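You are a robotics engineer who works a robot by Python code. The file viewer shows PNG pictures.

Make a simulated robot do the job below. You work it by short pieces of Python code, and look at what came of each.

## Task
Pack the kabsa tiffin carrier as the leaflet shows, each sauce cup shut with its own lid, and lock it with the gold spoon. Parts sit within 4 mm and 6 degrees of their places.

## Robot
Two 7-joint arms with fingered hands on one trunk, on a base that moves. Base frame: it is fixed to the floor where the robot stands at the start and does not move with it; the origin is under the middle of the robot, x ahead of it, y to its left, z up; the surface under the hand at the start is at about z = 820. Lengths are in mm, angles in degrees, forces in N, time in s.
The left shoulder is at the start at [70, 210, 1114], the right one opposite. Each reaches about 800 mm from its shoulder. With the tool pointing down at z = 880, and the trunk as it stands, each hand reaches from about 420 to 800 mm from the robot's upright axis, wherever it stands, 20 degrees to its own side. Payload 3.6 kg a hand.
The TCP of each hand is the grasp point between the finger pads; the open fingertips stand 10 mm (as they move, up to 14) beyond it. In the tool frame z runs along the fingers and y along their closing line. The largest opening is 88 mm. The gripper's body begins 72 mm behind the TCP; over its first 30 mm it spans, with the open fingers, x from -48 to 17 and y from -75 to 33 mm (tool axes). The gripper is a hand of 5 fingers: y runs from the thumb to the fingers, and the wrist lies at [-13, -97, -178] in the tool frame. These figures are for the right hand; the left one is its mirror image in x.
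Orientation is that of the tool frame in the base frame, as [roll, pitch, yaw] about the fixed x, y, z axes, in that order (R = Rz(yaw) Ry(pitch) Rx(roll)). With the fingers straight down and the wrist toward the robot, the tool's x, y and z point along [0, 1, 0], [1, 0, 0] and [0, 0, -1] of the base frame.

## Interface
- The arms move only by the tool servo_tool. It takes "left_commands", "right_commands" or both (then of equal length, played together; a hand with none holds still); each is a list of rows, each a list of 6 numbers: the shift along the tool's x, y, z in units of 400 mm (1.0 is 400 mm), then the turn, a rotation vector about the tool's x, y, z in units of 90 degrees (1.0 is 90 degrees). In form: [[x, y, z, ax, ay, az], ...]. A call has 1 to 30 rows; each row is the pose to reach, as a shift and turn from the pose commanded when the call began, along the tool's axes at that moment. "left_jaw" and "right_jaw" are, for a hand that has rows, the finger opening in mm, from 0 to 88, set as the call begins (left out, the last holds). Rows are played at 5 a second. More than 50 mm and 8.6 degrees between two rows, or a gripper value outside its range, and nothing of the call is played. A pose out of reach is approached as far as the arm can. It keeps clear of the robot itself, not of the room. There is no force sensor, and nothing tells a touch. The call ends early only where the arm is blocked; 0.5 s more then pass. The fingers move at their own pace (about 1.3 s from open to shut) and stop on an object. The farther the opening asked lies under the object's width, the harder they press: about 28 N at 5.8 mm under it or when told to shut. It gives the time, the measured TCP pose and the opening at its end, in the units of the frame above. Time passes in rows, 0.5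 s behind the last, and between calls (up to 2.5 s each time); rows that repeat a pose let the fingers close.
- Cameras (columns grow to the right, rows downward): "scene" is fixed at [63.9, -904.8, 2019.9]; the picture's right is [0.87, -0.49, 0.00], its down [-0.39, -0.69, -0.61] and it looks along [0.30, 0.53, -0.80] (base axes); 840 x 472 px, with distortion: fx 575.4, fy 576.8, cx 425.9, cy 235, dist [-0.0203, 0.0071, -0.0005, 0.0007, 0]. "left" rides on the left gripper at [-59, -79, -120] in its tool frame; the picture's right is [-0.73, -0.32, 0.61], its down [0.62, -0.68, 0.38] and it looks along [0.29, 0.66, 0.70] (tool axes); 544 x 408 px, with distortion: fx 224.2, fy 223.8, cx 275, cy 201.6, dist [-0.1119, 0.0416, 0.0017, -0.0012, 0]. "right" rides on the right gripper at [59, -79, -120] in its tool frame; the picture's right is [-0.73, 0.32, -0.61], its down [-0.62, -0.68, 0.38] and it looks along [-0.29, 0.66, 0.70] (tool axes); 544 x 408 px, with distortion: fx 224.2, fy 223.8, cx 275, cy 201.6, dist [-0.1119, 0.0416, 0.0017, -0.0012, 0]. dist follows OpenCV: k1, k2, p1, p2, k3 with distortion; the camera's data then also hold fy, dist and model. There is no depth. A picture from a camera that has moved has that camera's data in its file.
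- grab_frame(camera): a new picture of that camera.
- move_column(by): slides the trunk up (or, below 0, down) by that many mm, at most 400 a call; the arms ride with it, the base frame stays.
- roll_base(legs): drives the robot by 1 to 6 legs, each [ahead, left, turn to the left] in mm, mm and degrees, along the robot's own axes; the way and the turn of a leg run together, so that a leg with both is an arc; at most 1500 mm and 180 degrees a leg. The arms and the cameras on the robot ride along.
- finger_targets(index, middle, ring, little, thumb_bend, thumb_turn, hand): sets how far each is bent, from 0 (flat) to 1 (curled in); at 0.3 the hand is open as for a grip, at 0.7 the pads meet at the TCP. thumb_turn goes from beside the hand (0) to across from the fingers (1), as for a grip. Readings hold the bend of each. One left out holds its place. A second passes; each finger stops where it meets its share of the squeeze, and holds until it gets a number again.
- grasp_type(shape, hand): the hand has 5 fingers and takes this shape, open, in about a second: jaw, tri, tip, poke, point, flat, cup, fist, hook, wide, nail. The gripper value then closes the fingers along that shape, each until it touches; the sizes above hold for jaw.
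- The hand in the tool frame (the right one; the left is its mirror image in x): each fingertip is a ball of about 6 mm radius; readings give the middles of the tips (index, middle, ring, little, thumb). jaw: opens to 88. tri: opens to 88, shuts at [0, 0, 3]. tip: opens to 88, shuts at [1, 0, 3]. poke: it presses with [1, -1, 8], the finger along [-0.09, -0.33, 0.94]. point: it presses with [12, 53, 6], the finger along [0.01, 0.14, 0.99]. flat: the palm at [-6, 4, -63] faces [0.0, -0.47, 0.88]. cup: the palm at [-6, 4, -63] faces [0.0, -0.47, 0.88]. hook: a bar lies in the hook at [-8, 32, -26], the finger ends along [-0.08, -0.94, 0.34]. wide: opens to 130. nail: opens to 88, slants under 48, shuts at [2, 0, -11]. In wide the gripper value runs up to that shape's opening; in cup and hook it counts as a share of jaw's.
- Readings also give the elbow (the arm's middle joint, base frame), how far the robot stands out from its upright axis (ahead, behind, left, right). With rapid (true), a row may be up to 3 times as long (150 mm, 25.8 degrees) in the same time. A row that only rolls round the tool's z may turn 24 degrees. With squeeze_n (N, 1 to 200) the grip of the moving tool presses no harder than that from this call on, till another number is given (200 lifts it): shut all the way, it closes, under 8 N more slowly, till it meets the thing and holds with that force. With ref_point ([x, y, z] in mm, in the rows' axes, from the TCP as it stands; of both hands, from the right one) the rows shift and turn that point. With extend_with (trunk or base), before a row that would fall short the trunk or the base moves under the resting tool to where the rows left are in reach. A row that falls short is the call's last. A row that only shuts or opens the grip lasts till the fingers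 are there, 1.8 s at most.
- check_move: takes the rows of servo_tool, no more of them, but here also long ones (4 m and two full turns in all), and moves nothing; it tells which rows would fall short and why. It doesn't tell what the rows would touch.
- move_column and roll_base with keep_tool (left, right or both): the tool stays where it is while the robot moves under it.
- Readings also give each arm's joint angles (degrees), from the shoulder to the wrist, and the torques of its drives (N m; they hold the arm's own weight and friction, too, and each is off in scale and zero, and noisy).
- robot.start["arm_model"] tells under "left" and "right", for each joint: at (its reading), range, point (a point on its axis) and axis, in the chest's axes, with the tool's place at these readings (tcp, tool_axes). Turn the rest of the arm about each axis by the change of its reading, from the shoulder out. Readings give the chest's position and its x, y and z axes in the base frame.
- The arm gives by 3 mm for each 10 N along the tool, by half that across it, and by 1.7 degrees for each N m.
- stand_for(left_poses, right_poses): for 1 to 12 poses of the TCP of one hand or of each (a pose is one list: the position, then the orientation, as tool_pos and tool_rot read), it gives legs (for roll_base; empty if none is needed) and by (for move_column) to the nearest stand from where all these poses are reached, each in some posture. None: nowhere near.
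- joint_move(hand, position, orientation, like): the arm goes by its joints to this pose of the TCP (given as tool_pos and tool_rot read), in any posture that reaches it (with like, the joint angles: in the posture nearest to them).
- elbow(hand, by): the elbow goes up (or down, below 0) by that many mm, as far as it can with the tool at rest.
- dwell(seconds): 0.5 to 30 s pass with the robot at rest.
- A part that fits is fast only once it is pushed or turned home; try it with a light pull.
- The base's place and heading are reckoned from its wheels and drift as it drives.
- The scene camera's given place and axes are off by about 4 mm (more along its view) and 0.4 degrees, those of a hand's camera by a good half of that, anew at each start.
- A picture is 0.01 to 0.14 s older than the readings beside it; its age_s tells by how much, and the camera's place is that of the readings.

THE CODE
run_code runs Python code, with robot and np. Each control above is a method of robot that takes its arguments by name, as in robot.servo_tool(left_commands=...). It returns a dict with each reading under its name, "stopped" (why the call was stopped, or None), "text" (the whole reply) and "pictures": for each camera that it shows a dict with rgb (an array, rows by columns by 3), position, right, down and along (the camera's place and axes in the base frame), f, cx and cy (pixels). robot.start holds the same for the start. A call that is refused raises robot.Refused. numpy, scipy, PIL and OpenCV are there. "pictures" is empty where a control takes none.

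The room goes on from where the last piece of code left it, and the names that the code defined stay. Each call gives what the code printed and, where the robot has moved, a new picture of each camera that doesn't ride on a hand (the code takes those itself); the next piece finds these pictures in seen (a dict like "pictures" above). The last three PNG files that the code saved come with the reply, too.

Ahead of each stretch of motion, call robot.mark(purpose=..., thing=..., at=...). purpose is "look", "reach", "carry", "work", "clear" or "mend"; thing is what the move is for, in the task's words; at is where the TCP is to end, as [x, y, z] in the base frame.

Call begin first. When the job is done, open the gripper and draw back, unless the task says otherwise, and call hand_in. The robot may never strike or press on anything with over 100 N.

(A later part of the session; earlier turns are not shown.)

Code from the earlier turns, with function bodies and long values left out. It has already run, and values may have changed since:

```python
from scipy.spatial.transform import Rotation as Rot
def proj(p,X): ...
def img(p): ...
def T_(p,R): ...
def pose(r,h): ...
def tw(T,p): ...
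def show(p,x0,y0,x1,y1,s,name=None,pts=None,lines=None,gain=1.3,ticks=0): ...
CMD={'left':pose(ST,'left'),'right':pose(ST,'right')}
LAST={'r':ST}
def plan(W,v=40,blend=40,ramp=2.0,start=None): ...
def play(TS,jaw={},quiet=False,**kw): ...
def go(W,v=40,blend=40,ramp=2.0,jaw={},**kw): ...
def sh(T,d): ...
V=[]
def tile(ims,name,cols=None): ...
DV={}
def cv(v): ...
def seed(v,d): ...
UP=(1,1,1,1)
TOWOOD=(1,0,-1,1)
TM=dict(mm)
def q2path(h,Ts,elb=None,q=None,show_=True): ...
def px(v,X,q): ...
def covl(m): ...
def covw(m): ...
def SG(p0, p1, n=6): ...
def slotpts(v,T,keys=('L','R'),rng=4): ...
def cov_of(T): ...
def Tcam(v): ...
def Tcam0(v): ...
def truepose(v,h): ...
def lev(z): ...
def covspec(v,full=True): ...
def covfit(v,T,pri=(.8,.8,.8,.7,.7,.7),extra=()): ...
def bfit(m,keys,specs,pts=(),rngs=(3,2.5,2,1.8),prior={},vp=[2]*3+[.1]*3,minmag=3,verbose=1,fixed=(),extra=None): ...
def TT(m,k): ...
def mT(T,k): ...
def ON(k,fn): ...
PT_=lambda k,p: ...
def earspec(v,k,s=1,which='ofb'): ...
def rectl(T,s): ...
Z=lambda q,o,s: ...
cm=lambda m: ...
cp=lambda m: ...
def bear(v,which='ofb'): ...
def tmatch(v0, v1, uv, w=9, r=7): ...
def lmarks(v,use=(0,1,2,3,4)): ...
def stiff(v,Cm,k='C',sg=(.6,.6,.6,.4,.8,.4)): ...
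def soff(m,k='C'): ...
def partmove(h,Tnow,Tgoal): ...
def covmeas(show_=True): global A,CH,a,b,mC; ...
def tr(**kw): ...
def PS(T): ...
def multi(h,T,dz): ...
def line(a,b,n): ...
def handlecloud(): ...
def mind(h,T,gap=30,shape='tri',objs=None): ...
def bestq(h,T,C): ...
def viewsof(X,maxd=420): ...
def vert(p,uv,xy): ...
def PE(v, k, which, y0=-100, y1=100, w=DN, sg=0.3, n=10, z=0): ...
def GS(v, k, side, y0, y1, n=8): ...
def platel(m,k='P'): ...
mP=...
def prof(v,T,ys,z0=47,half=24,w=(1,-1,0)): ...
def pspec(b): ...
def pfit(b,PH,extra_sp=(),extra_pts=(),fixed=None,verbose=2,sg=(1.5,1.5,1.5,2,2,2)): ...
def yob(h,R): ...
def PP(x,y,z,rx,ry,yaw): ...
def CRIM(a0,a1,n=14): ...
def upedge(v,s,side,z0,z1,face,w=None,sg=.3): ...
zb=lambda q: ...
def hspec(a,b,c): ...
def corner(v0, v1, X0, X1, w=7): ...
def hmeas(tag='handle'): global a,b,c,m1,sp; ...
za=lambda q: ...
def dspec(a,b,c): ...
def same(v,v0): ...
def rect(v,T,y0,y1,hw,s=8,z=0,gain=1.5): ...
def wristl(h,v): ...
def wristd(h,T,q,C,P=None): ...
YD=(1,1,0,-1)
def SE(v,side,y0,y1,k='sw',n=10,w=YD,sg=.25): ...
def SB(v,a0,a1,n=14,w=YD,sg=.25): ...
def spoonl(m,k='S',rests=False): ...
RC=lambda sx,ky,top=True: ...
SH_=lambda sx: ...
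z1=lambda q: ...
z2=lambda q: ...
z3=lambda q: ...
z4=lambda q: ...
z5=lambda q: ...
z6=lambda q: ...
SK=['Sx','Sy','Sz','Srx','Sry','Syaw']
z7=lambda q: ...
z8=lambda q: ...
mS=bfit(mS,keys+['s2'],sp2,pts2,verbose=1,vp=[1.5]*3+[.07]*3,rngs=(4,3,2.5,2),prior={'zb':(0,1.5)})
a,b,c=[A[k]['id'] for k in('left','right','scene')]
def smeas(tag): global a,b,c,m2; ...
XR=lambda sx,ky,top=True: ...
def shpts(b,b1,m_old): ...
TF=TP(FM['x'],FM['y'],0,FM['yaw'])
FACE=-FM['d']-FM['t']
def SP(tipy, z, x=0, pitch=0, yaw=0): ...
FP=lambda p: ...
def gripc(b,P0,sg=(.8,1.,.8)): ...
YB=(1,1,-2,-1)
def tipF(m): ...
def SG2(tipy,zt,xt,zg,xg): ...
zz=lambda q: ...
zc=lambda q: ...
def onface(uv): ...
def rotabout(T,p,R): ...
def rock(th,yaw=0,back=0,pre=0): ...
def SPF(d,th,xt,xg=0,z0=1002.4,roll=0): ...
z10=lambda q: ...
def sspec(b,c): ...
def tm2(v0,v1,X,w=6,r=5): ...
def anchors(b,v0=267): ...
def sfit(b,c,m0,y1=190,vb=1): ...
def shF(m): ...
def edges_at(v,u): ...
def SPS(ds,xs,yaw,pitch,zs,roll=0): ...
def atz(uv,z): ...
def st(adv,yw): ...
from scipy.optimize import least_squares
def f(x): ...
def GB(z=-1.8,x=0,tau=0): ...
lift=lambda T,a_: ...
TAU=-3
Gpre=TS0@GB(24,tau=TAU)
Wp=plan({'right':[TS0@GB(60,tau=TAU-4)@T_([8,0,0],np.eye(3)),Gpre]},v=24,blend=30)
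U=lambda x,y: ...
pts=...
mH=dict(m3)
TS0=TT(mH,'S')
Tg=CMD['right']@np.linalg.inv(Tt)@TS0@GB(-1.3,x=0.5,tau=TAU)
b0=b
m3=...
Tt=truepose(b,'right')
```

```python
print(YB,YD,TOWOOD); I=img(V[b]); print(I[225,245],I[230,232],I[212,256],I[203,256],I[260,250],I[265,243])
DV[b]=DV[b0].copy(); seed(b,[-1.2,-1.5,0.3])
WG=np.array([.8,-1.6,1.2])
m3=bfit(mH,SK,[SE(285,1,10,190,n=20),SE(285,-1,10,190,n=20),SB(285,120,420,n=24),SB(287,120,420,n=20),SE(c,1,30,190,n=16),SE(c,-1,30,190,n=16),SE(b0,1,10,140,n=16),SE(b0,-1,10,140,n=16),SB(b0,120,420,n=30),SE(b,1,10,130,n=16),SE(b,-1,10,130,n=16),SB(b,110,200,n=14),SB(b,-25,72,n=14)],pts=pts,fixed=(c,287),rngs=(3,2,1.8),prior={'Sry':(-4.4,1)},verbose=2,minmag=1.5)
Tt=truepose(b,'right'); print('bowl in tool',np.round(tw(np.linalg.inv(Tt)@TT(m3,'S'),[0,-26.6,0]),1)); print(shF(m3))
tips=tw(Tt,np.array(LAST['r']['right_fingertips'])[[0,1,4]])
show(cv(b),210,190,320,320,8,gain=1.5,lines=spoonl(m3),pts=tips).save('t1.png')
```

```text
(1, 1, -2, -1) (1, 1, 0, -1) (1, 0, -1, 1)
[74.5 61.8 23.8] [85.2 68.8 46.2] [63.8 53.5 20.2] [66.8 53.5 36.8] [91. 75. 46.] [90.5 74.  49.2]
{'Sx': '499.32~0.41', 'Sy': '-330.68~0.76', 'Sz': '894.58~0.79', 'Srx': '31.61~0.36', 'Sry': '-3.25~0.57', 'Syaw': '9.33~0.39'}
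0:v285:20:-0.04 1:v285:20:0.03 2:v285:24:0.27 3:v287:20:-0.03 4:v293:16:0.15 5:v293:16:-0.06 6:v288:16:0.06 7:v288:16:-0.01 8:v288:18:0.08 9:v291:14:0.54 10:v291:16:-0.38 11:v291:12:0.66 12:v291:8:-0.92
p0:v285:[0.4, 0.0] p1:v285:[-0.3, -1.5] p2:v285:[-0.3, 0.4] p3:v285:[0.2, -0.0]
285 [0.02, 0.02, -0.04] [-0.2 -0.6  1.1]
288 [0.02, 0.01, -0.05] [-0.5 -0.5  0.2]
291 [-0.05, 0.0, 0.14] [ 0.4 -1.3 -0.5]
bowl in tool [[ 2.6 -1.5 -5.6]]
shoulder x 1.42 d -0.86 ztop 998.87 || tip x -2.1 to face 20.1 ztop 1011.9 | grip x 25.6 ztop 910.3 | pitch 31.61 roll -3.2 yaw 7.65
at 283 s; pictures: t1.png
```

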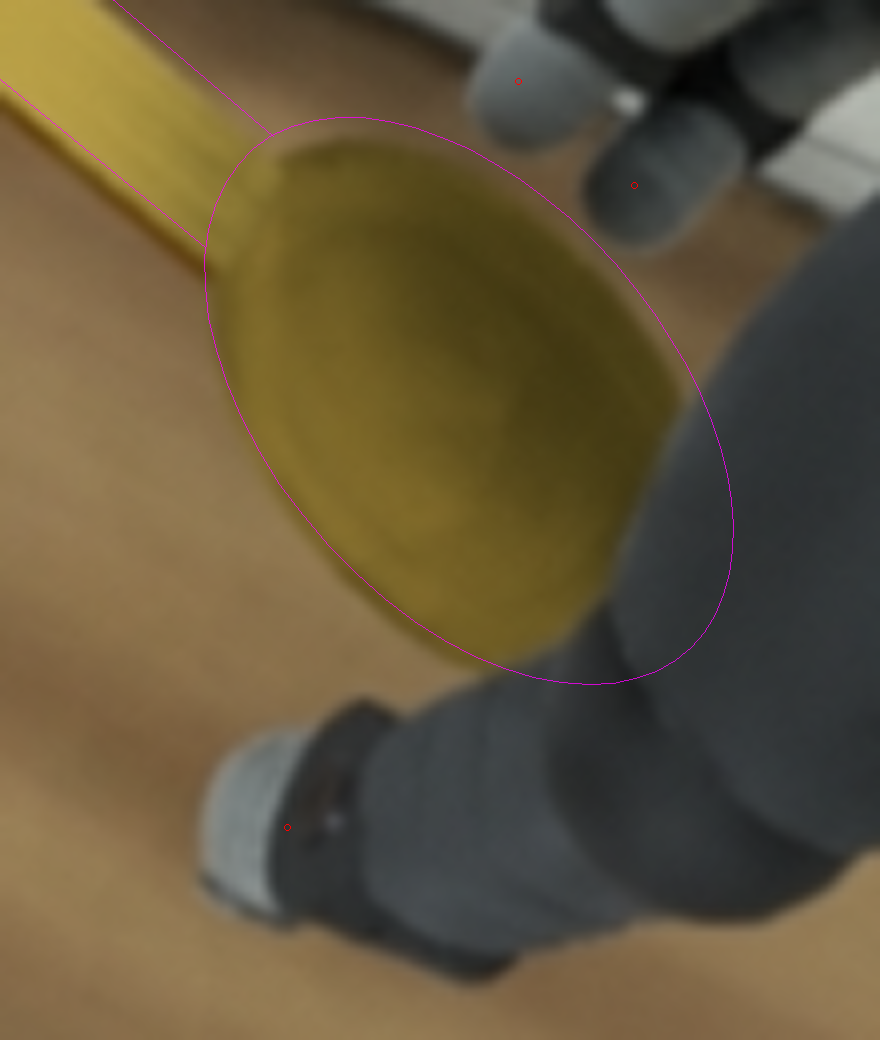

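```python
GG=(-.5,2,-1.5,-1)
for v in (285,b0,b): DV[v]=np.zeros(6)
seed(b0,[-.6,0,1]); seed(b,[-.3,-.3,1.2])
m3=bfit(mH,SK,[SE(285,1,10,190,n=20),SE(285,-1,10,190,n=20),SB(285,120,420,n=24,w=GG),SB(287,120,420,n=20,w=GG),SE(c,1,30,190,n=16),SE(c,-1,30,190,n=16),SE(b0,1,10,140,n=16),SE(b0,-1,10,140,n=16),SB(b0,120,420,n=30,w=GG),SE(b,1,10,130,n=16),SE(b,-1,10,130,n=16),SB(b,110,200,n=14,w=GG),SB(b,-25,72,n=14,w=GG)],pts=pts,fixed=(c,287),rngs=(4,3,2,1.8),prior={'Sry':(-4.4,1)},verbose=2,minmag=1.5)
Tt=truepose(b,'right'); print('bowl in tool',np.round(tw(np.linalg.inv(Tt)@TT(m3,'S'),[0,-26.6,0]),1)); print(shF(m3))
tips=tw(Tt,np.array(LAST['r']['right_fingertips'])[[0,1,4]])
show(cv(b),210,190,320,320,8,gain=1.5,lines=spoonl(m3),pts=tips).save('t1.png')
```

```text
{'Sx': '499.84~0.38', 'Sy': '-330.29~0.73', 'Sz': '892.95~0.72', 'Srx': '32.89~0.30', 'Sry': '-4.15~0.53', 'Syaw': '9.23~0.35'}
0:v285:20:0.06 1:v285:20:0.30 2:v285:24:0.09 3:v287:20:-0.03 4:v293:16:0.16 5:v293:16:-0.05 6:v288:16:0.06 7:v288:16:0.06 8:v288:30:0.05 9:v291:15:-0.01 10:v291:16:0.03 11:v291:14:0.09 12:v291:14:0.02
p0:v285:[0.3, 0.0] p1:v285:[-0.3, -1.6] p2:v285:[-0.1, 0.3] p3:v285:[0.1, 0.1]
285 [0.02, 0.0, -0.01] [0.3 0.6 0. ]
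288 [-0.01, -0.01, 0.03] [-0.9  0.2  1. ]
291 [0.0, -0.0, 0.01] [-0.4 -0.8  1.5]
bowl in tool [[ 0.4 -0.4 -1.9]]
shoulder x 0.65 d -3.04 ztop 1000.88 || tip x -3.1 to face 17.6 ztop 1014.4 | grip x 25.9 ztop 909.2 | pitch 32.89 roll -4.2 yaw 7.56
at 283 s; pictures: t1.png
```

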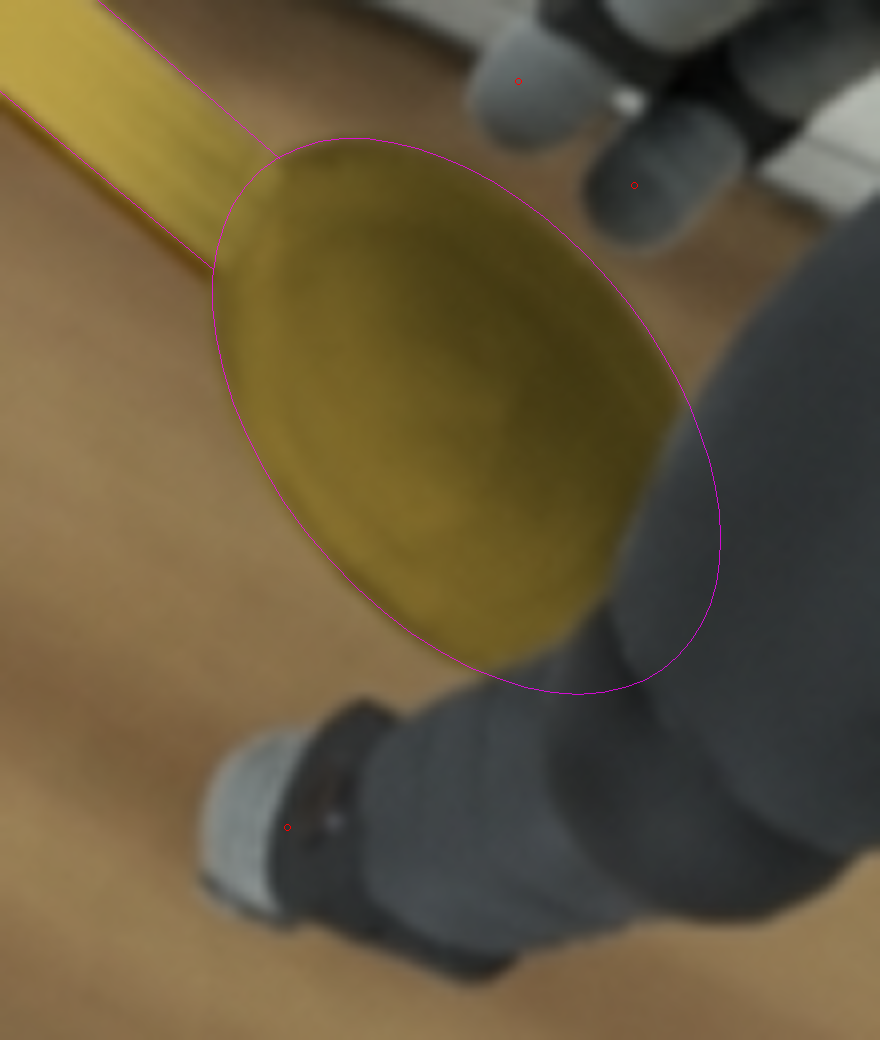

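```python
mH=dict(m3); TS0=TT(mH,'S')
play({'right':[CMD['right']]},jaw={'right':0},squeeze_n=14)
print(LAST['r']['right_fingertips'])
smeas('bowl grip')
def bfitS(b,c,m0,y1=130,vb=2,sc=(30,190),extra=None,pts=(),prior=None,fixed=None):
    return bfit(m0,SK,[SE(c,1,*sc,n=16),SE(c,-1,*sc,n=16),SE(b,1,10,y1,n=16),SE(b,-1,10,y1,n=16),SB(b,110,185,n=14,w=GG),SB(b,15,72,n=10,w=GG)],pts=pts,fixed=fixed or (c,b),rngs=(5,3,2,1.8),prior=prior or {'Sry':(m0['Sry'],3)},verbose=vb,minmag=1.5,extra=extra)
tile([show(cv(b),210,190,320,320,8,gain=1.5,lines=spoonl(mH)),show(cv(c),390,170,500,300,8,gain=1.3,lines=spoonl(mH))],'t1.png')
```

```text
t 285.2 stopped None chest [4.3, -1.1, 1261.3]
  right [ 505.  -352.2  876.1] err [-0.9 -1.8 -0.4] [-0.09, 0.14, 0.09] gap 22.9 q [55.0, 71.0, -91.0, 81.0, 150.0, -23.0, -44.0]
[[8.2, 17.5, 3.0], [-7.1, 10.3, 4.5], [-21.2, -5.5, -46.0], [-30.4, -6.5, -52.0], [-0.2, -23.8, 2.8]]
at 285 s; pictures: scene, t1.png
```

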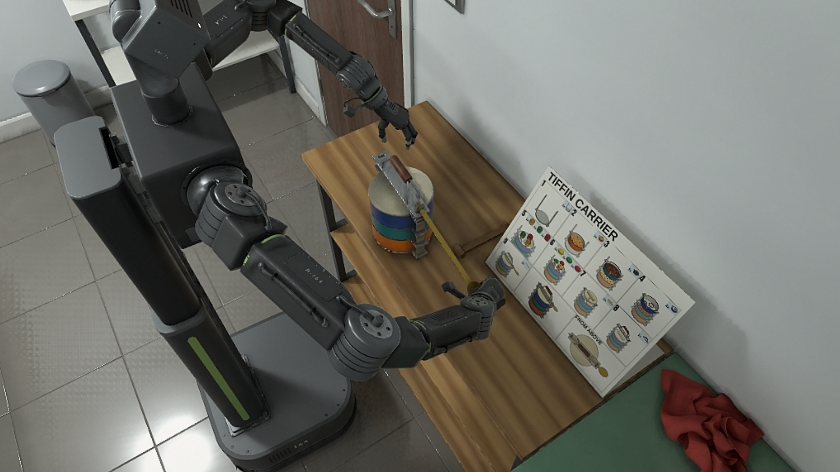

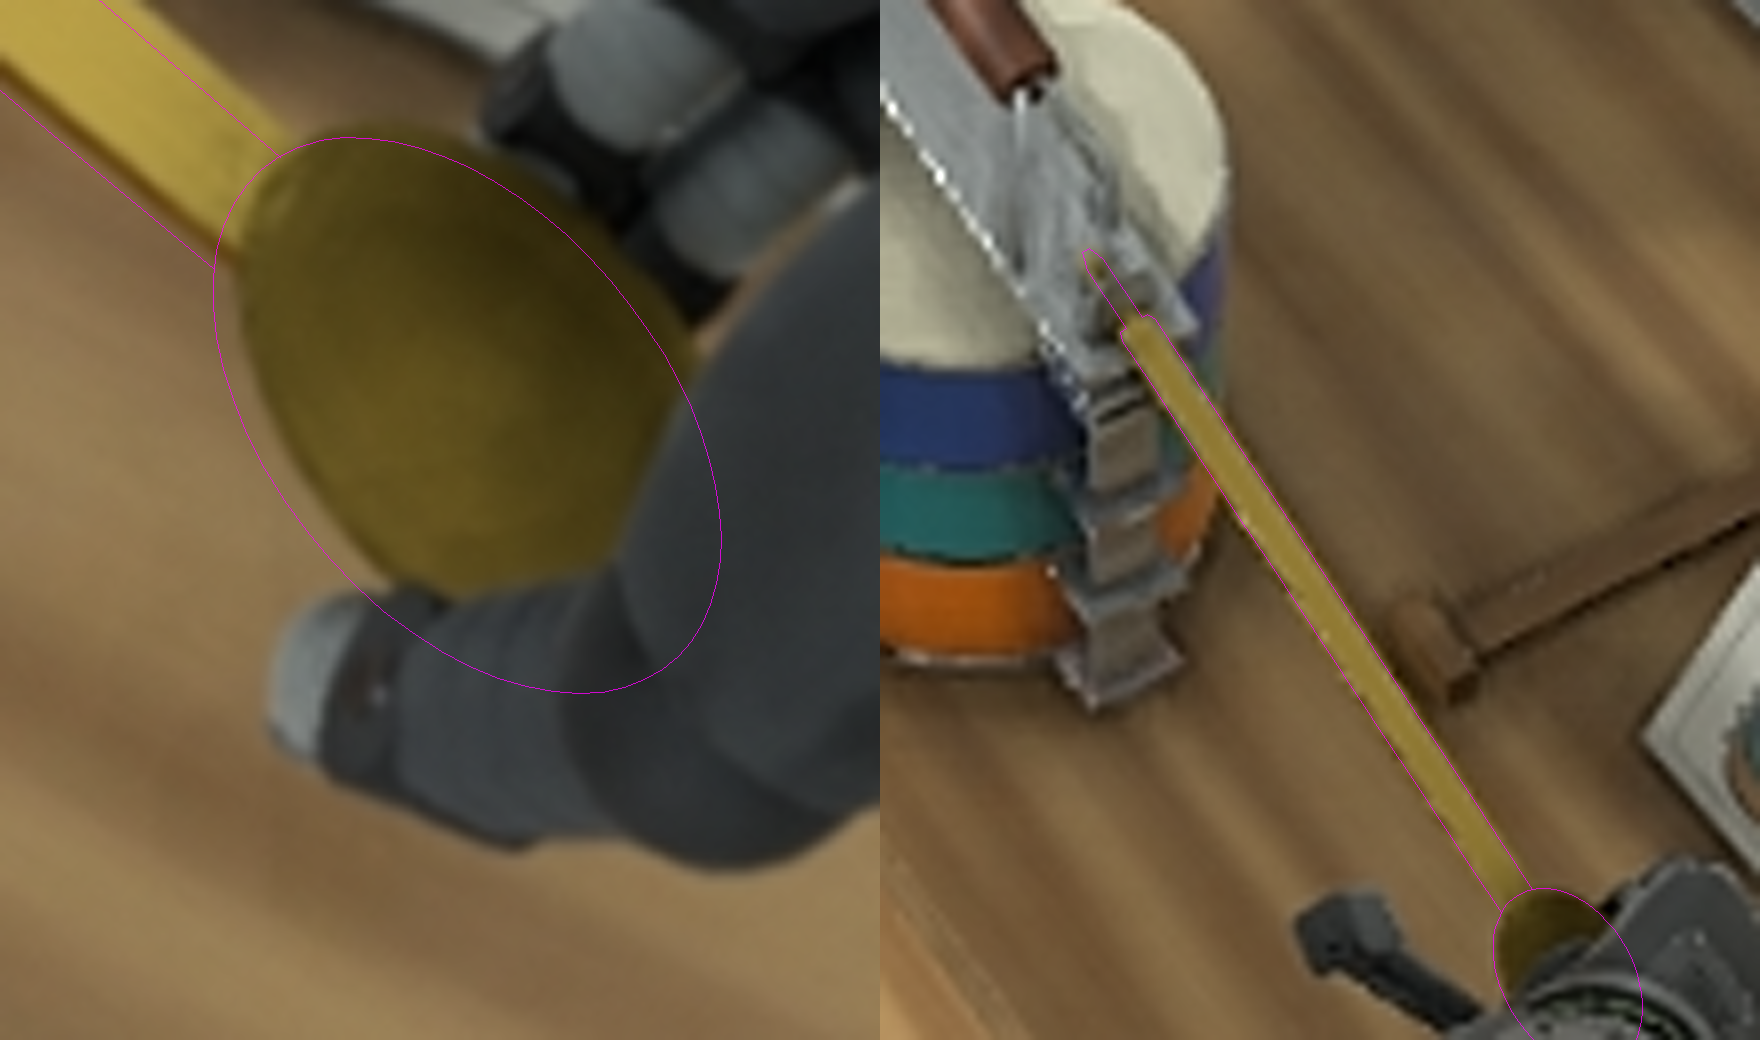

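```python
m2=dict(mH); m2.update(mT(lift(TS0,1.4),'S'))
m3=bfitS(b,c,m2,prior={'Sry':(-4,15)})
Tt=truepose(b,'right'); D=np.linalg.inv(Tt)@TT(m3,'S'); print('bowl in tool',np.round(tw(D,[0,-26.6,0]),1),np.round(D[:3,:3],2).tolist()); print(shF(m3))
tips=tw(Tt,np.array(LAST['r']['right_fingertips'])[[0,1,4]]); print('tips in spoon frame',np.round(tw(np.linalg.inv(TT(m3,'S')),tips),1))
tile([show(cv(b),210,190,320,320,8,gain=2.2,lines=spoonl(m3),pts=tips),show(cv(b),0,0,220,260,4,gain=1.3,lines=spoonl(m3))],'t1.png')
print(LAST['r']['right_bend'],V[b]['rd']['time'])
```

```text
{'Sx': '499.86~1.26', 'Sy': '-332.08~0.71', 'Sz': '896.22~1.72', 'Srx': '32.33~0.82', 'Sry': '-3.12~1.12', 'Syaw': '10.32~0.40'}
0:v296:16:0.01 1:v296:16:-0.01 2:v294:15:-0.12 3:v294:16:-0.03 4:v294:12:-0.02 5:v294:10:0.05

bowl in tool [[ 0.6 -0.3 -5.9]] [[0.0, 1.0, -0.04], [1.0, -0.0, 0.02], [0.02, -0.04, -1.0]]
shoulder x -0.65 d -4.08 ztop 1002.63 || tip x -4.5 to face 16.7 ztop 1016.0 | grip x 25.7 ztop 912.2 | pitch 32.33 roll -3.1 yaw 8.64
tips in spoon frame [[ 17.9 -19.4  -8.9]
 [ 10.7 -34.7  -9.9]
 [-23.4 -27.7  -9.1]]
[0.59, 0.65, 0.95, 0.97, 0.56, 1.0] 285.2
at 285 s; pictures: t1.png
```

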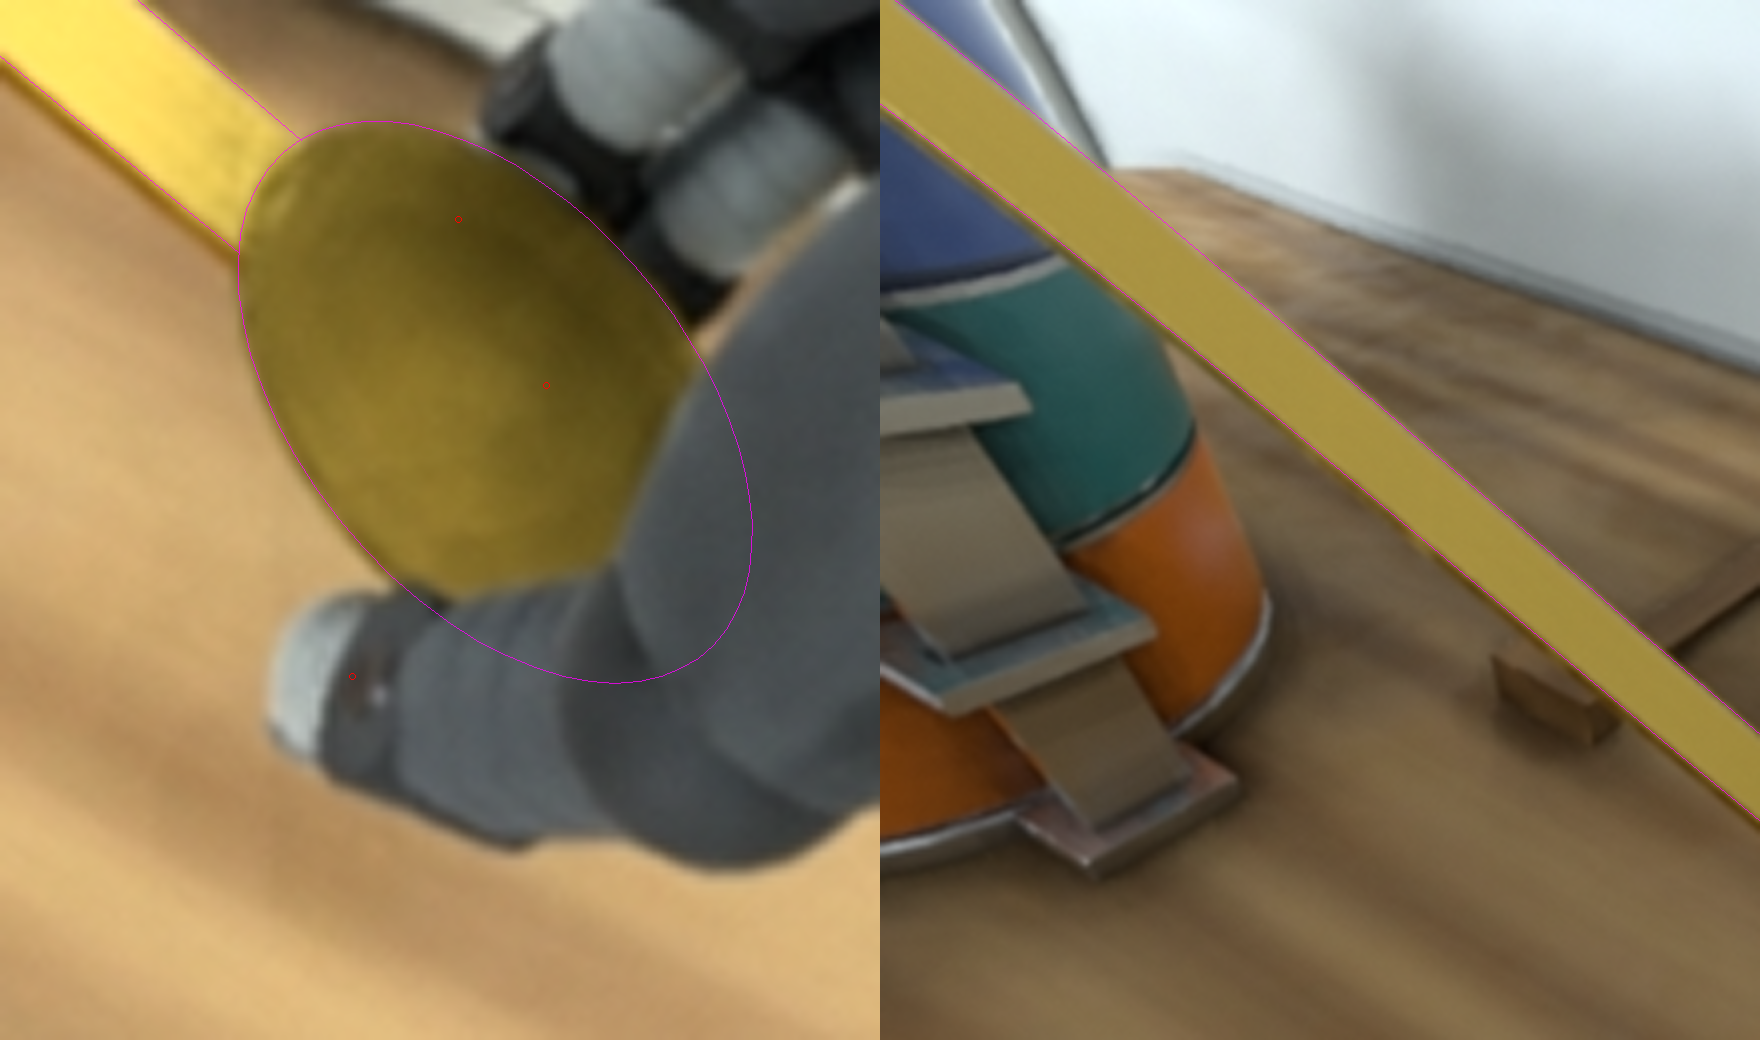

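```python
def jamc(m,pp):  # the tip's top face lies against the hole's inner top edge
    return [tw(np.linalg.inv(TT(m,'S'))@TF,[0,FACE+3.5,1005.6])[0,2]/.2]
m3=bfitS(b,c,m3,prior={'Sry':(-4,3)},extra=jamc,fixed=(c,)); print(shF(m3))
mo=bfitS(291,293,mH,prior={'Sry':(-4,3)},extra=jamc,fixed=(293,),vb=0); print('before',shF(mo))
Tt=truepose(b,'right'); SHd=np.linalg.inv(Tt)@TT(m3,'S'); print(np.round(tw(SHd,[0,-26.6,0]),1))
E0=Tt[:3,3]-CMD['right'][:3,3]; print('E',np.round(E0,1)); E1=np.array([-.7,-1.0,.7])
Tc=sh(CMD['right'],E0); W=[]
ang=16; N=9
for t in (1-np.cos(np.linspace(0,np.pi,N+1)[1:]))/2*.6+.4*np.linspace(0,1,N+1)[1:]:
    W.append(sh(lift(Tc,ang*t),-(E0+(E1-E0)*t)))
print([np.round(T[:3,3]).tolist() for T in W]); q2path('right',W)
print(shF({**m3,**mT(lift(TT(m3,'S'),ang),'S')}))
```

```text
{'Sx': '500.76~1.55', 'Sy': '-331.04~2.07', 'Sz': '894.12~2.91', 'Srx': '32.54~0.78', 'Sry': '-3.52~1.50', 'Syaw': '10.19~0.58'}
0:v296:16:0.02 1:v296:16:-0.01 2:v294:16:-0.19 3:v294:16:-0.03 4:v294:12:0.02 5:v294:10:0.05

294 [-0.01, 0.0, 0.01] [ 0.1  0.  -0. ]
shoulder x -0.09 d -3.51 ztop 1001.11 || tip x -4.0 to face 17.2 ztop 1014.5 | grip x 26.6 ztop 910.2 | pitch 32.54 roll -3.5 yaw 8.52
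before shoulder x 0.21 d -4.13 ztop 1000.41 || tip x -3.7 to face 16.3 ztop 1014.3 | grip x 27.0 ztop 906.5 | pitch 33.83 roll -5.0 yaw 7.65
[[ 0.4  0.2 -5.2]]
E [-0.5 -0.3 -1.4]
[[506.0, -353.0, 880.0], [506.0, -356.0, 885.0], [506.0, -359.0, 891.0], [506.0, -363.0, 899.0], [506.0, -367.0, 907.0], [507.0, -371.0, 915.0], [507.0, -373.0, 922.0], [507.0, -375.0, 928.0], [507.0, -377.0, 931.0]]
71/m16 72/m19 73/m24 74/m31 75/m38 75/m39 76/m37 76/m36 77/m35 end [83, 77, -112, 94, 102, -22, 0]
shoulder x -0.09 d -2.79 ztop 1001.99 || tip x -4.0 to face 20.8 ztop 1009.2 | grip x 26.6 ztop 953.3 | pitch 16.72 roll -1.0 yaw 9.15
at 285 s; pictures: none, as the robot has not moved
```

```python
DV[b]=np.zeros(6); seed(b,[-.4,-.8,1.5])
m3=bfitS(b,c,m3,prior={'Sry':(-4,3)},extra=jamc,vb=0); print(shF(m3))
Tt=truepose(b,'right'); SHd=np.linalg.inv(Tt)@TT(m3,'S'); print(np.round(tw(SHd,[0,-26.6,0]),1))
E0=Tt[:3,3]-CMD['right'][:3,3]; print('E',np.round(E0,1))
Tc=sh(CMD['right'],E0); W=[]
for t in (1-np.cos(np.linspace(0,np.pi,N+1)[1:]))/2*.6+.4*np.linspace(0,1,N+1)[1:]:
    W.append(sh(lift(Tc,ang*t),-(E0+(E1-E0)*t)))
robot.mark(purpose='work',thing='gold spoon: raise it level in the hole',at=[float(x) for x in W[-1][:3,3]])
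play({'right':W}); print(LAST['r']['right_fingertips'])
smeas('raised'); DV[b]=np.zeros(6); m2={**TM,**mS,**mT(truepose(b,'right')@SHd,'S')}; print(shF(m2))
tile([show(cv(b),0,0,360,320,3,gain=1.3,lines=spoonl(m2)),show(cv(c),390,160,500,280,8,gain=1.3,lines=spoonl(m2))],'t1.png')
show(V[a],280,0,480,260,4,gain=1.2).save('t2.png')
```

```text
shoulder x 0.19 d -3.02 ztop 1001.57 || tip x -3.5 to face 17.9 ztop 1014.7 | grip x 25.5 ztop 912.7 | pitch 31.72 roll -2.6 yaw 8.48
[[ 0.7 -0.9 -6.9]]
E [-1.  -1.1  0.1]
t 287.6 stopped None chest [4.3, -1.3, 1261.7]
  right [ 505.9 -379.8  931.7] err [-0.4 -2.9 -1.2] [0.05, -0.23, -0.06] gap 12.4 q [78.0, 78.0, -106.0, 95.0, 100.0, -23.0, 0.0]
[[6.8, 8.9, 0.8], [-8.2, -0.5, -1.3], [-20.7, -4.1, -55.2], [-31.2, -4.8, -59.2], [-0.4, -11.6, 1.3]]
shoulder x 1.30 d -2.71 ztop 1000.21 || tip x -2.4 to face 21.0 ztop 1007.1 | grip x 26.5 ztop 953.6 | pitch 15.99 roll -0.5 yaw 8.77
at 288 s; pictures: scene, t2.png
```

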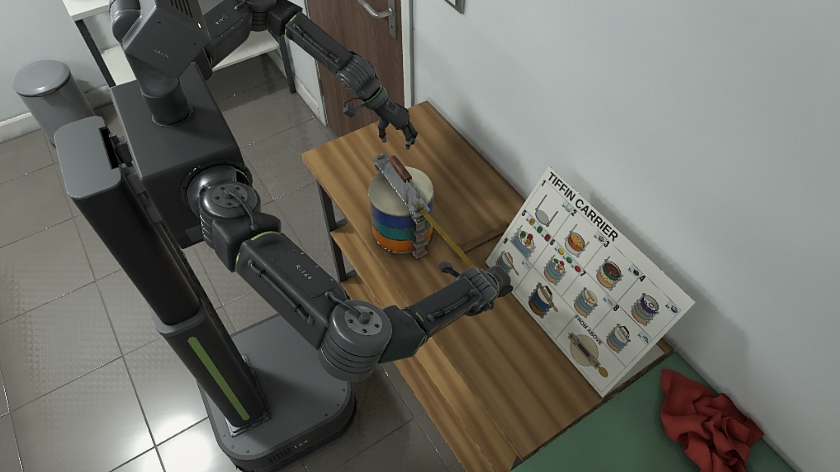

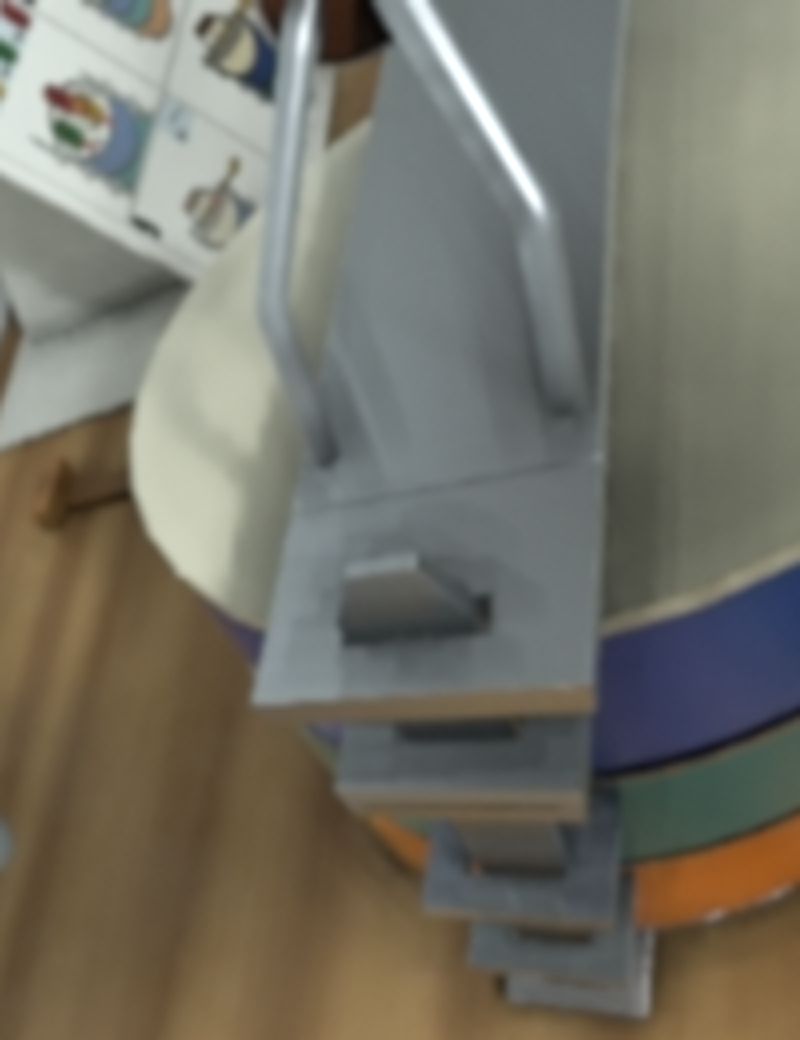

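```python
tile([show(cv(b),20,0,350,320,3,gain=1.4,lines=spoonl(m2)),show(cv(c),390,160,510,280,8,gain=1.3,lines=spoonl(m2))],'t1.png')
show(cv(b),200,160,340,310,8,gain=2.2).save('t2.png'); print(LAST['r']['right_bend'])
```

```text
[0.7, 0.73, 1.0, 1.0, 0.63, 1.0]
at 288 s; pictures: t1.png, t2.png
```

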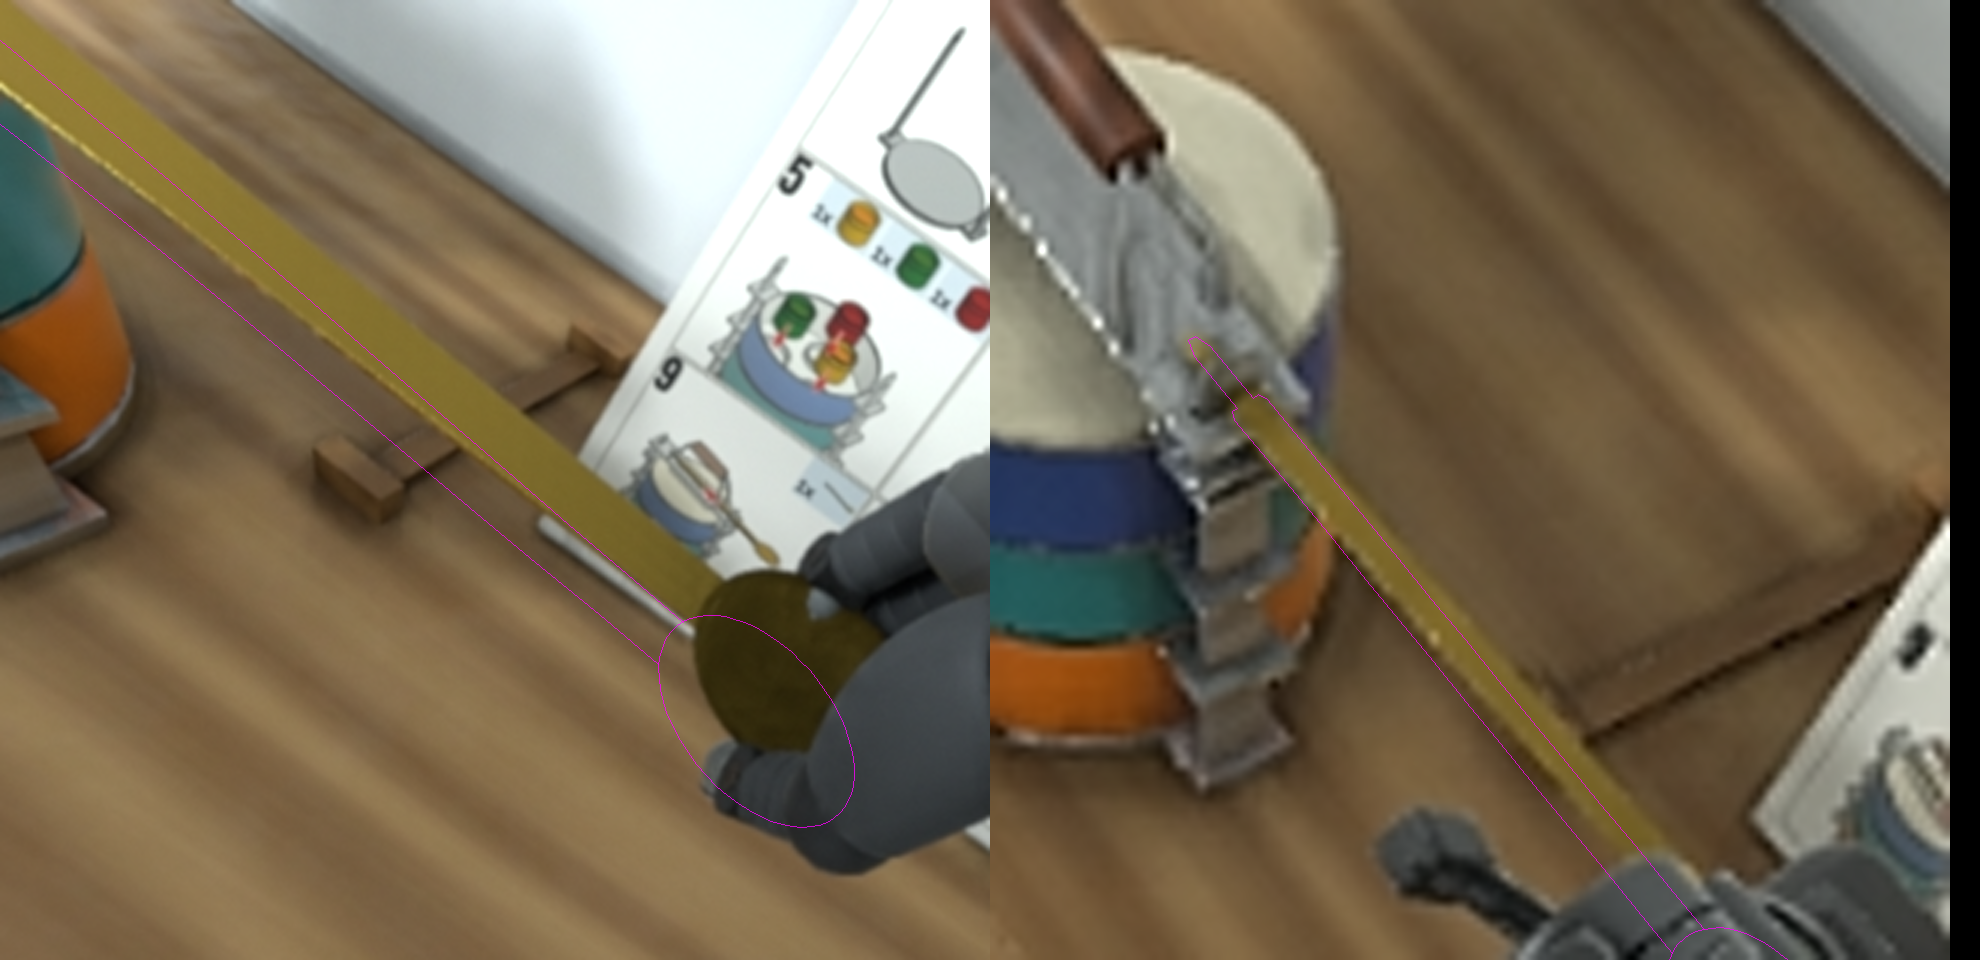

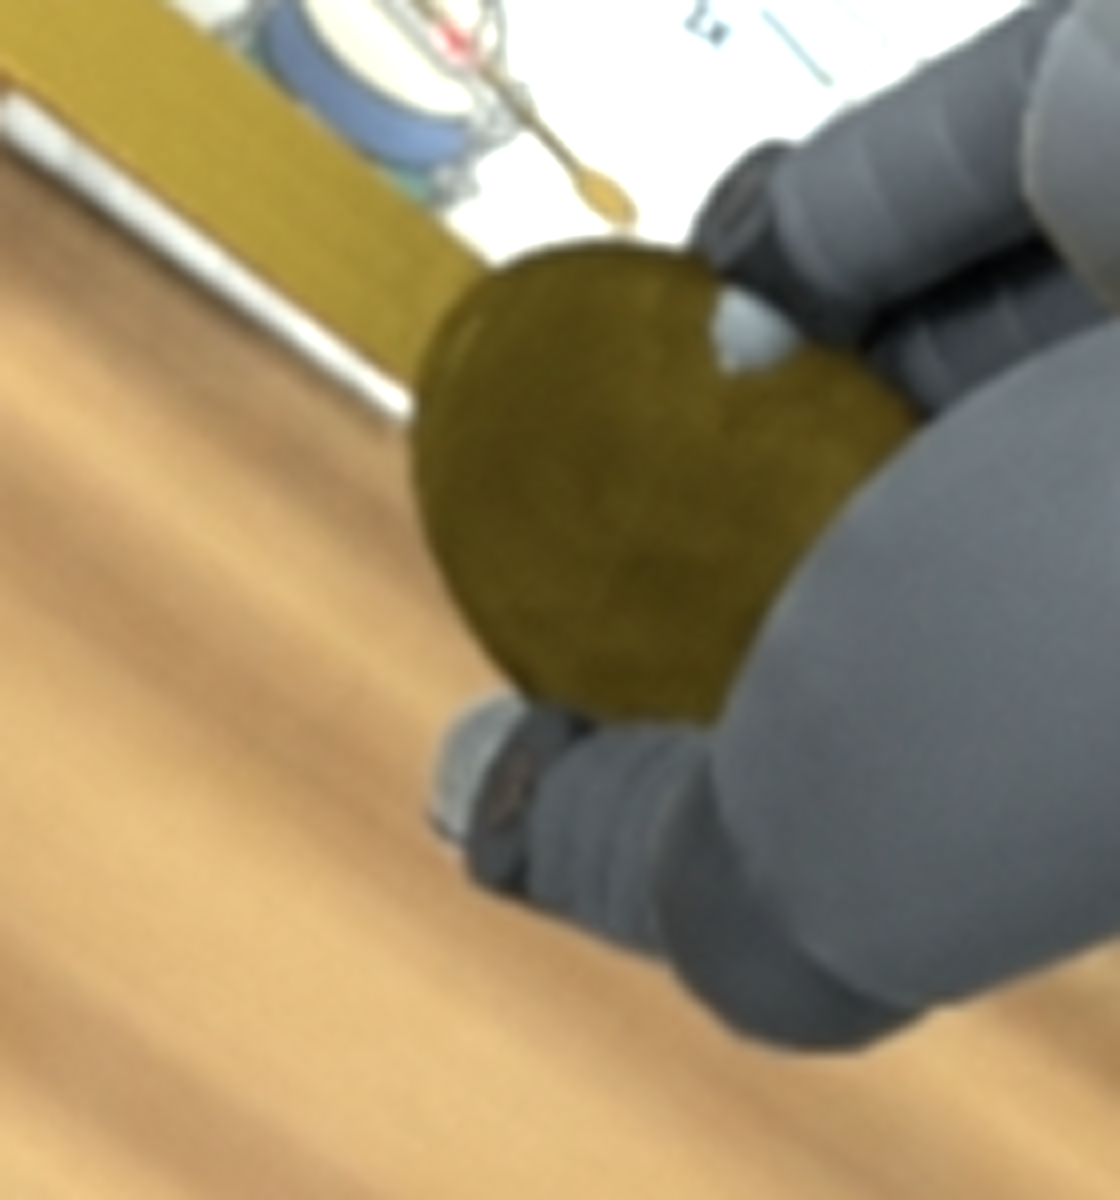

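```python
p=cv(b); Tt=truepose(b,'right')
ob=np.array([(490,266),(412,412),(600,240),(680,258),(860,362),(415,480),(450,600),(520,695)])/8+[200,160]-.44
best=[]
def ell(T):
    t=np.radians(np.linspace(0,360,361)); return proj(p,tw(T,np.c_[20*np.cos(t),-26.6+28*np.sin(t),0*t]))
e1=np.array([(110,0),(400,330),(715,572)])/3+[20,0]-.33; e2=np.array([(0,92),(300,325),(690,615)])/3+[20,0]-.33
def f(x):
    T=SPS(x[0],x[1],x[2],x[3],x[4],x[5]); E=ell(T); r=[np.linalg.norm(E-q,axis=1).min() for q in ob]
    r+=list((proj(p,tw(T,[[6,.1,0],[-6,.1,0]]))-ob[:2]).ravel())
    for s,e in((6,e1[1:]),(-6,e2)):
        L=proj(p,tw(T,[[s,y,0] for y in np.linspace(-2,170,600)])); r+=[np.linalg.norm(L-q,axis=1).min() for q in e]
    return np.r_[r,(x[1])/3,(x[4]-1002.5)/1,(x[0]+3)/4]
s=least_squares(f,[-3,0,9,12,1002.5,0]); print(np.round(s.x,1),np.round(s.fun,1))
m2={**TM,**mS,**mT(SPS(*s.x),'S')}
m3=bfit(m2,SK,[SE(c,1,30,190,n=16),SE(c,-1,30,190,n=16),SE(b,1,10,110,n=16),SE(b,-1,10,125,n=16),SB(b,110,175,n=14),SB(b,35,72,n=10)],fixed=(c,b),rngs=(3,2,1.8),prior={'Sry':(s.x[5],8)},verbose=2,minmag=1.5); print(shF(m3))
D=np.linalg.inv(Tt)@TT(m3,'S'); print('bowl in tool',np.round(tw(D,[0,-26.6,0]),1),np.round(D[:3,:3],2).tolist())
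tile([show(cv(b),20,0,350,320,3,gain=1.4,lines=spoonl(m3)),show(cv(c),390,160,510,280,8,gain=1.3,lines=spoonl(m3))],'t1.png')
```

```text
[  -1.3   -0.9    9.1   11.4 1002.7  -10.4] [ 0.   0.3  0.4  0.1  0.8  0.2  0.9  0.3  0.2 -0.1 -0.  -2.1  2.4  0.   1.4  0.4  2.6 -0.3  0.2  0.4]
{'Sx': '506.24~1.47', 'Sy': '-358.09~0.24', 'Sz': '956.87~1.78', 'Srx': '15.07~0.97', 'Sry': '-13.96~1.43', 'Syaw': '9.52~0.40'}
0:v299:16:-0.02 1:v299:16:-0.07 2:v297:13:-0.28 3:v297:16:-0.07 4:v297:8:0.04 5:v297:8:0.09

shoulder x -2.65 d -6.96 ztop 1007.15 || tip x -7.5 to face 16.7 ztop 1013.4 | grip x 30.2 ztop 964.4 | pitch 15.07 roll -14.0 yaw 7.84
bowl in tool [[ -1.    5.1 -19.7]] [[0.04, 1.0, -0.02], [0.98, -0.04, -0.21], [-0.21, -0.01, -0.98]]
at 288 s; pictures: t1.png
```

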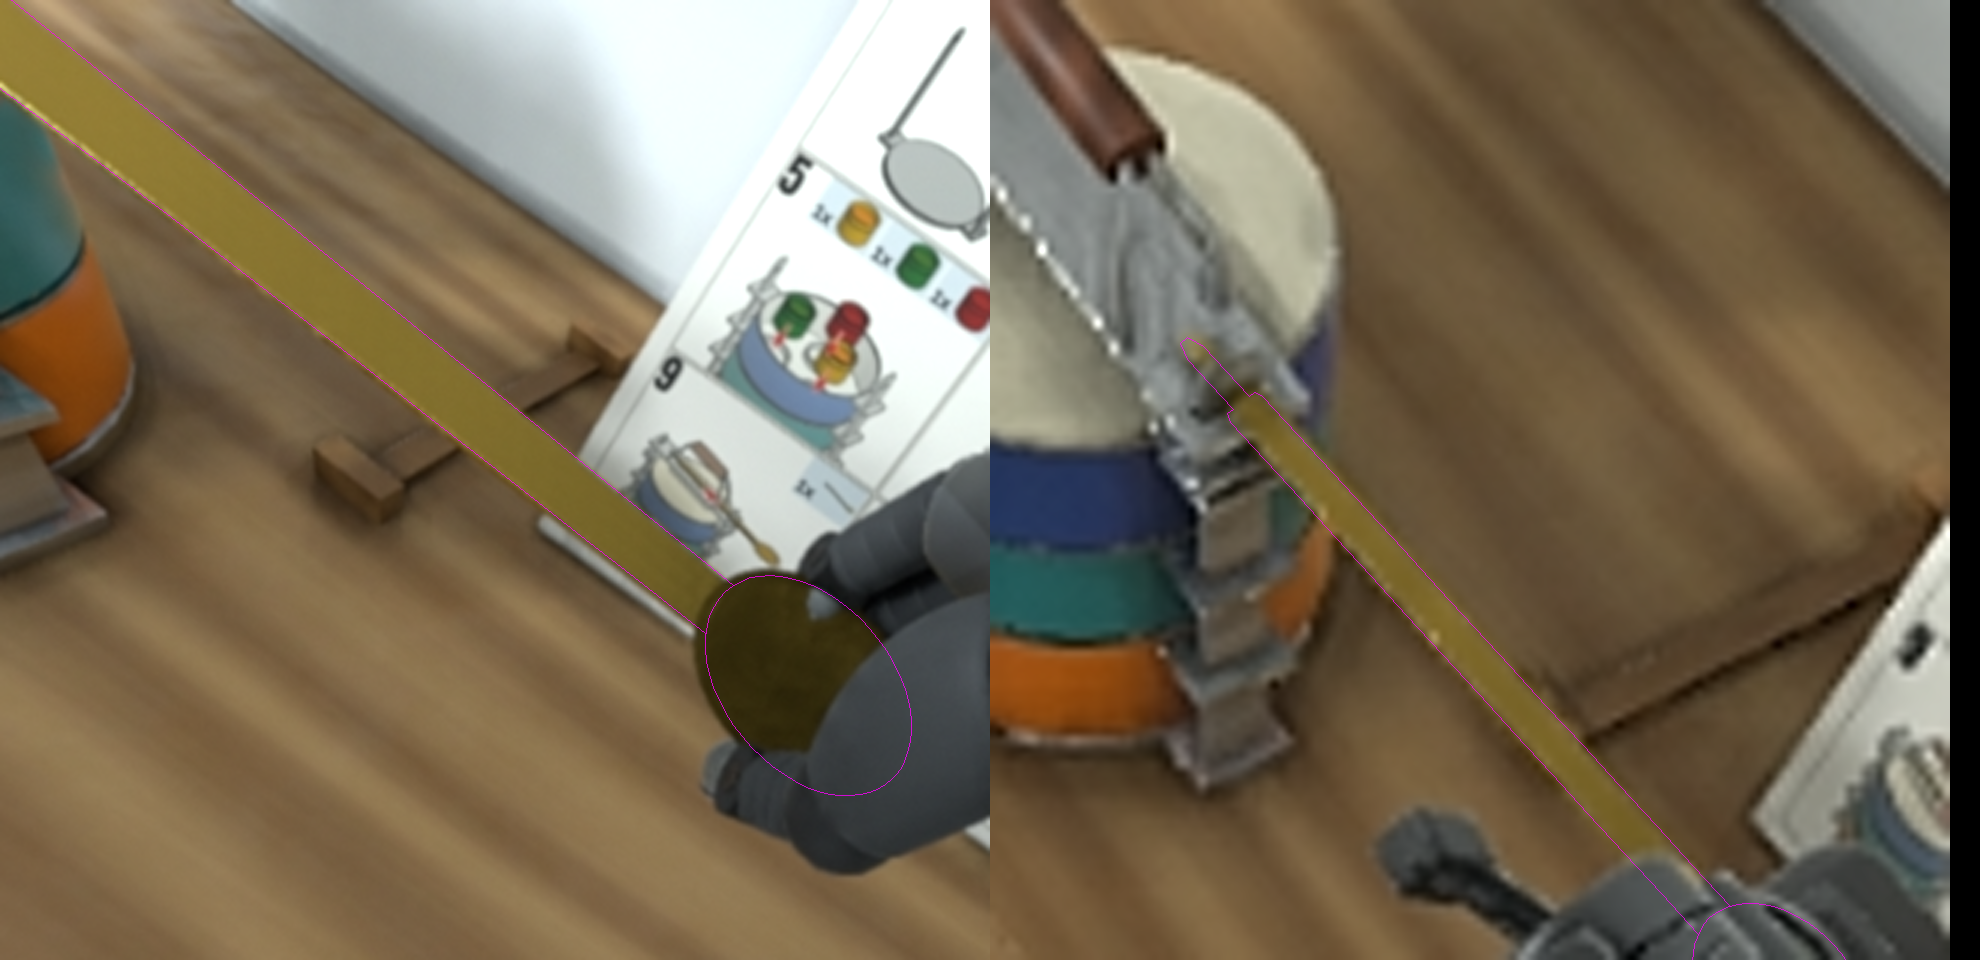

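```python
DK=(1,1,0,1)
def holetop(m,pp):
    # highest top edge of the tip at the inner face lies at the hole's ceiling
    D=np.linalg.inv(TF)@TT(m,'S'); q=tw(D,[[3,205,0],[-3,205,0]]); ay=D[:3,1]
    z=[(p_+ay*(FACE+3.5-p_[1])/ay[1])[2] for p_ in q]; return [(max(z)-1005.6)/.2]
def gfit(b,c,m0,extra=holetop,vb=2,y1=110,sc=(30,190),pts=(),fixed=None):
    return bfit(m0,SK,[SE(c,1,*sc,n=16),SE(c,-1,*sc,n=16),SE(b,1,10,y1,n=16),SE(b,-1,10,y1+15,n=16),SB(b,105,170,n=14,w=DK),SB(b,40,75,n=10,w=DK)],pts=pts,fixed=fixed or (c,),rngs=(3,2,1.8),prior={'Sry':(m0['Sry'],8)},verbose=vb,minmag=1.5,extra=extra,vp=[1.2]*3+[.1]*3)
m3=gfit(b,c,m2); print(shF(m3)); Tt=truepose(b,'right')
D=np.linalg.inv(Tt)@TT(m3,'S'); print('bowl in tool',np.round(tw(D,[0,-26.6,0]),1),np.round(D[:3,:3],2).tolist())
mP=bfit({**m3,'Prx':2.5,'Pz':1001,'Py':m3['Py']-1},['Px','Py','Pz','Prx','Pyaw'],[PE(a,'P','+x',0,100),PE(a,'P','-x',0,100,w=UP),PE(a,'P','L')],fixed=(a,),rngs=(6,4,2),prior={'Py':(-69.5,1),'Pyaw':(1.8,.5)},extra=lambda m,pp:[(tw(TT(m,'P'),[0,-61,0])[0,2]-998.4)/.1],verbose=2)
print('plate ends',np.round(tw(TT(mP,'P'),[[0,103.4,0],[0,-103.4,0]]),1))
tile([show(cv(b),20,0,350,320,3,gain=1.4,lines=spoonl(m3)),show(cv(a),280,0,480,240,4,gain=1.2,lines=platel(mP))],'t1.png')
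tile([show(cv(v),410,190,450,230,22,gain=1.5,lines=l) for v,l in((c,None),(c,spoonl(m3)))],'t2.png')
```

```text
{'Sx': '505.80~1.44', 'Sy': '-355.97~1.23', 'Sz': '955.55~2.22', 'Srx': '14.71~0.79', 'Sry': '-20.84~2.27', 'Syaw': '6.94~0.48'}
0:v299:16:0.05 1:v299:16:-0.06 2:v297:13:-0.06 3:v297:16:0.33 4:v297:14:-0.09 5:v297:10:0.07

297 [-0.01, -0.01, -0.01] [-1.  -0.2 -0.3]
shoulder x 0.02 d -3.47 ztop 1002.86 || tip x -4.4 to face 20.4 ztop 1008.8 | grip x 30.3 ztop 962.7 | pitch 14.71 roll -20.8 yaw 5.26
bowl in tool [[  0.8   5.6 -18.6]] [[0.02, 1.0, -0.0], [0.94, -0.02, -0.33], [-0.33, 0.01, -0.94]]
Traceback (most recent call last):
  File "code272", line 10, in <module>
    mP=bfit({**m3,'Prx':2.5,'Pz':1001,'Py':m3['Py']-1},['Px','Py','Pz','Prx','Pyaw'],[PE(a,'P','+x',0,100),PE(a,'P','-x',0,100,w=UP),PE(a,'P','L')],fixed=(a,),rngs=(6,4,2),prior={'Py':(-69.5,1),'Pyaw':(1.8,.5)},extra=lambda m,pp:[(tw(TT(m,'P'),[0,-61,0])[0,2]-998.4)/.1],verbose=2)
                                           ~~^^^^^^
KeyError: 'Py'
at 288 s; pictures: none, as the robot has not moved
```

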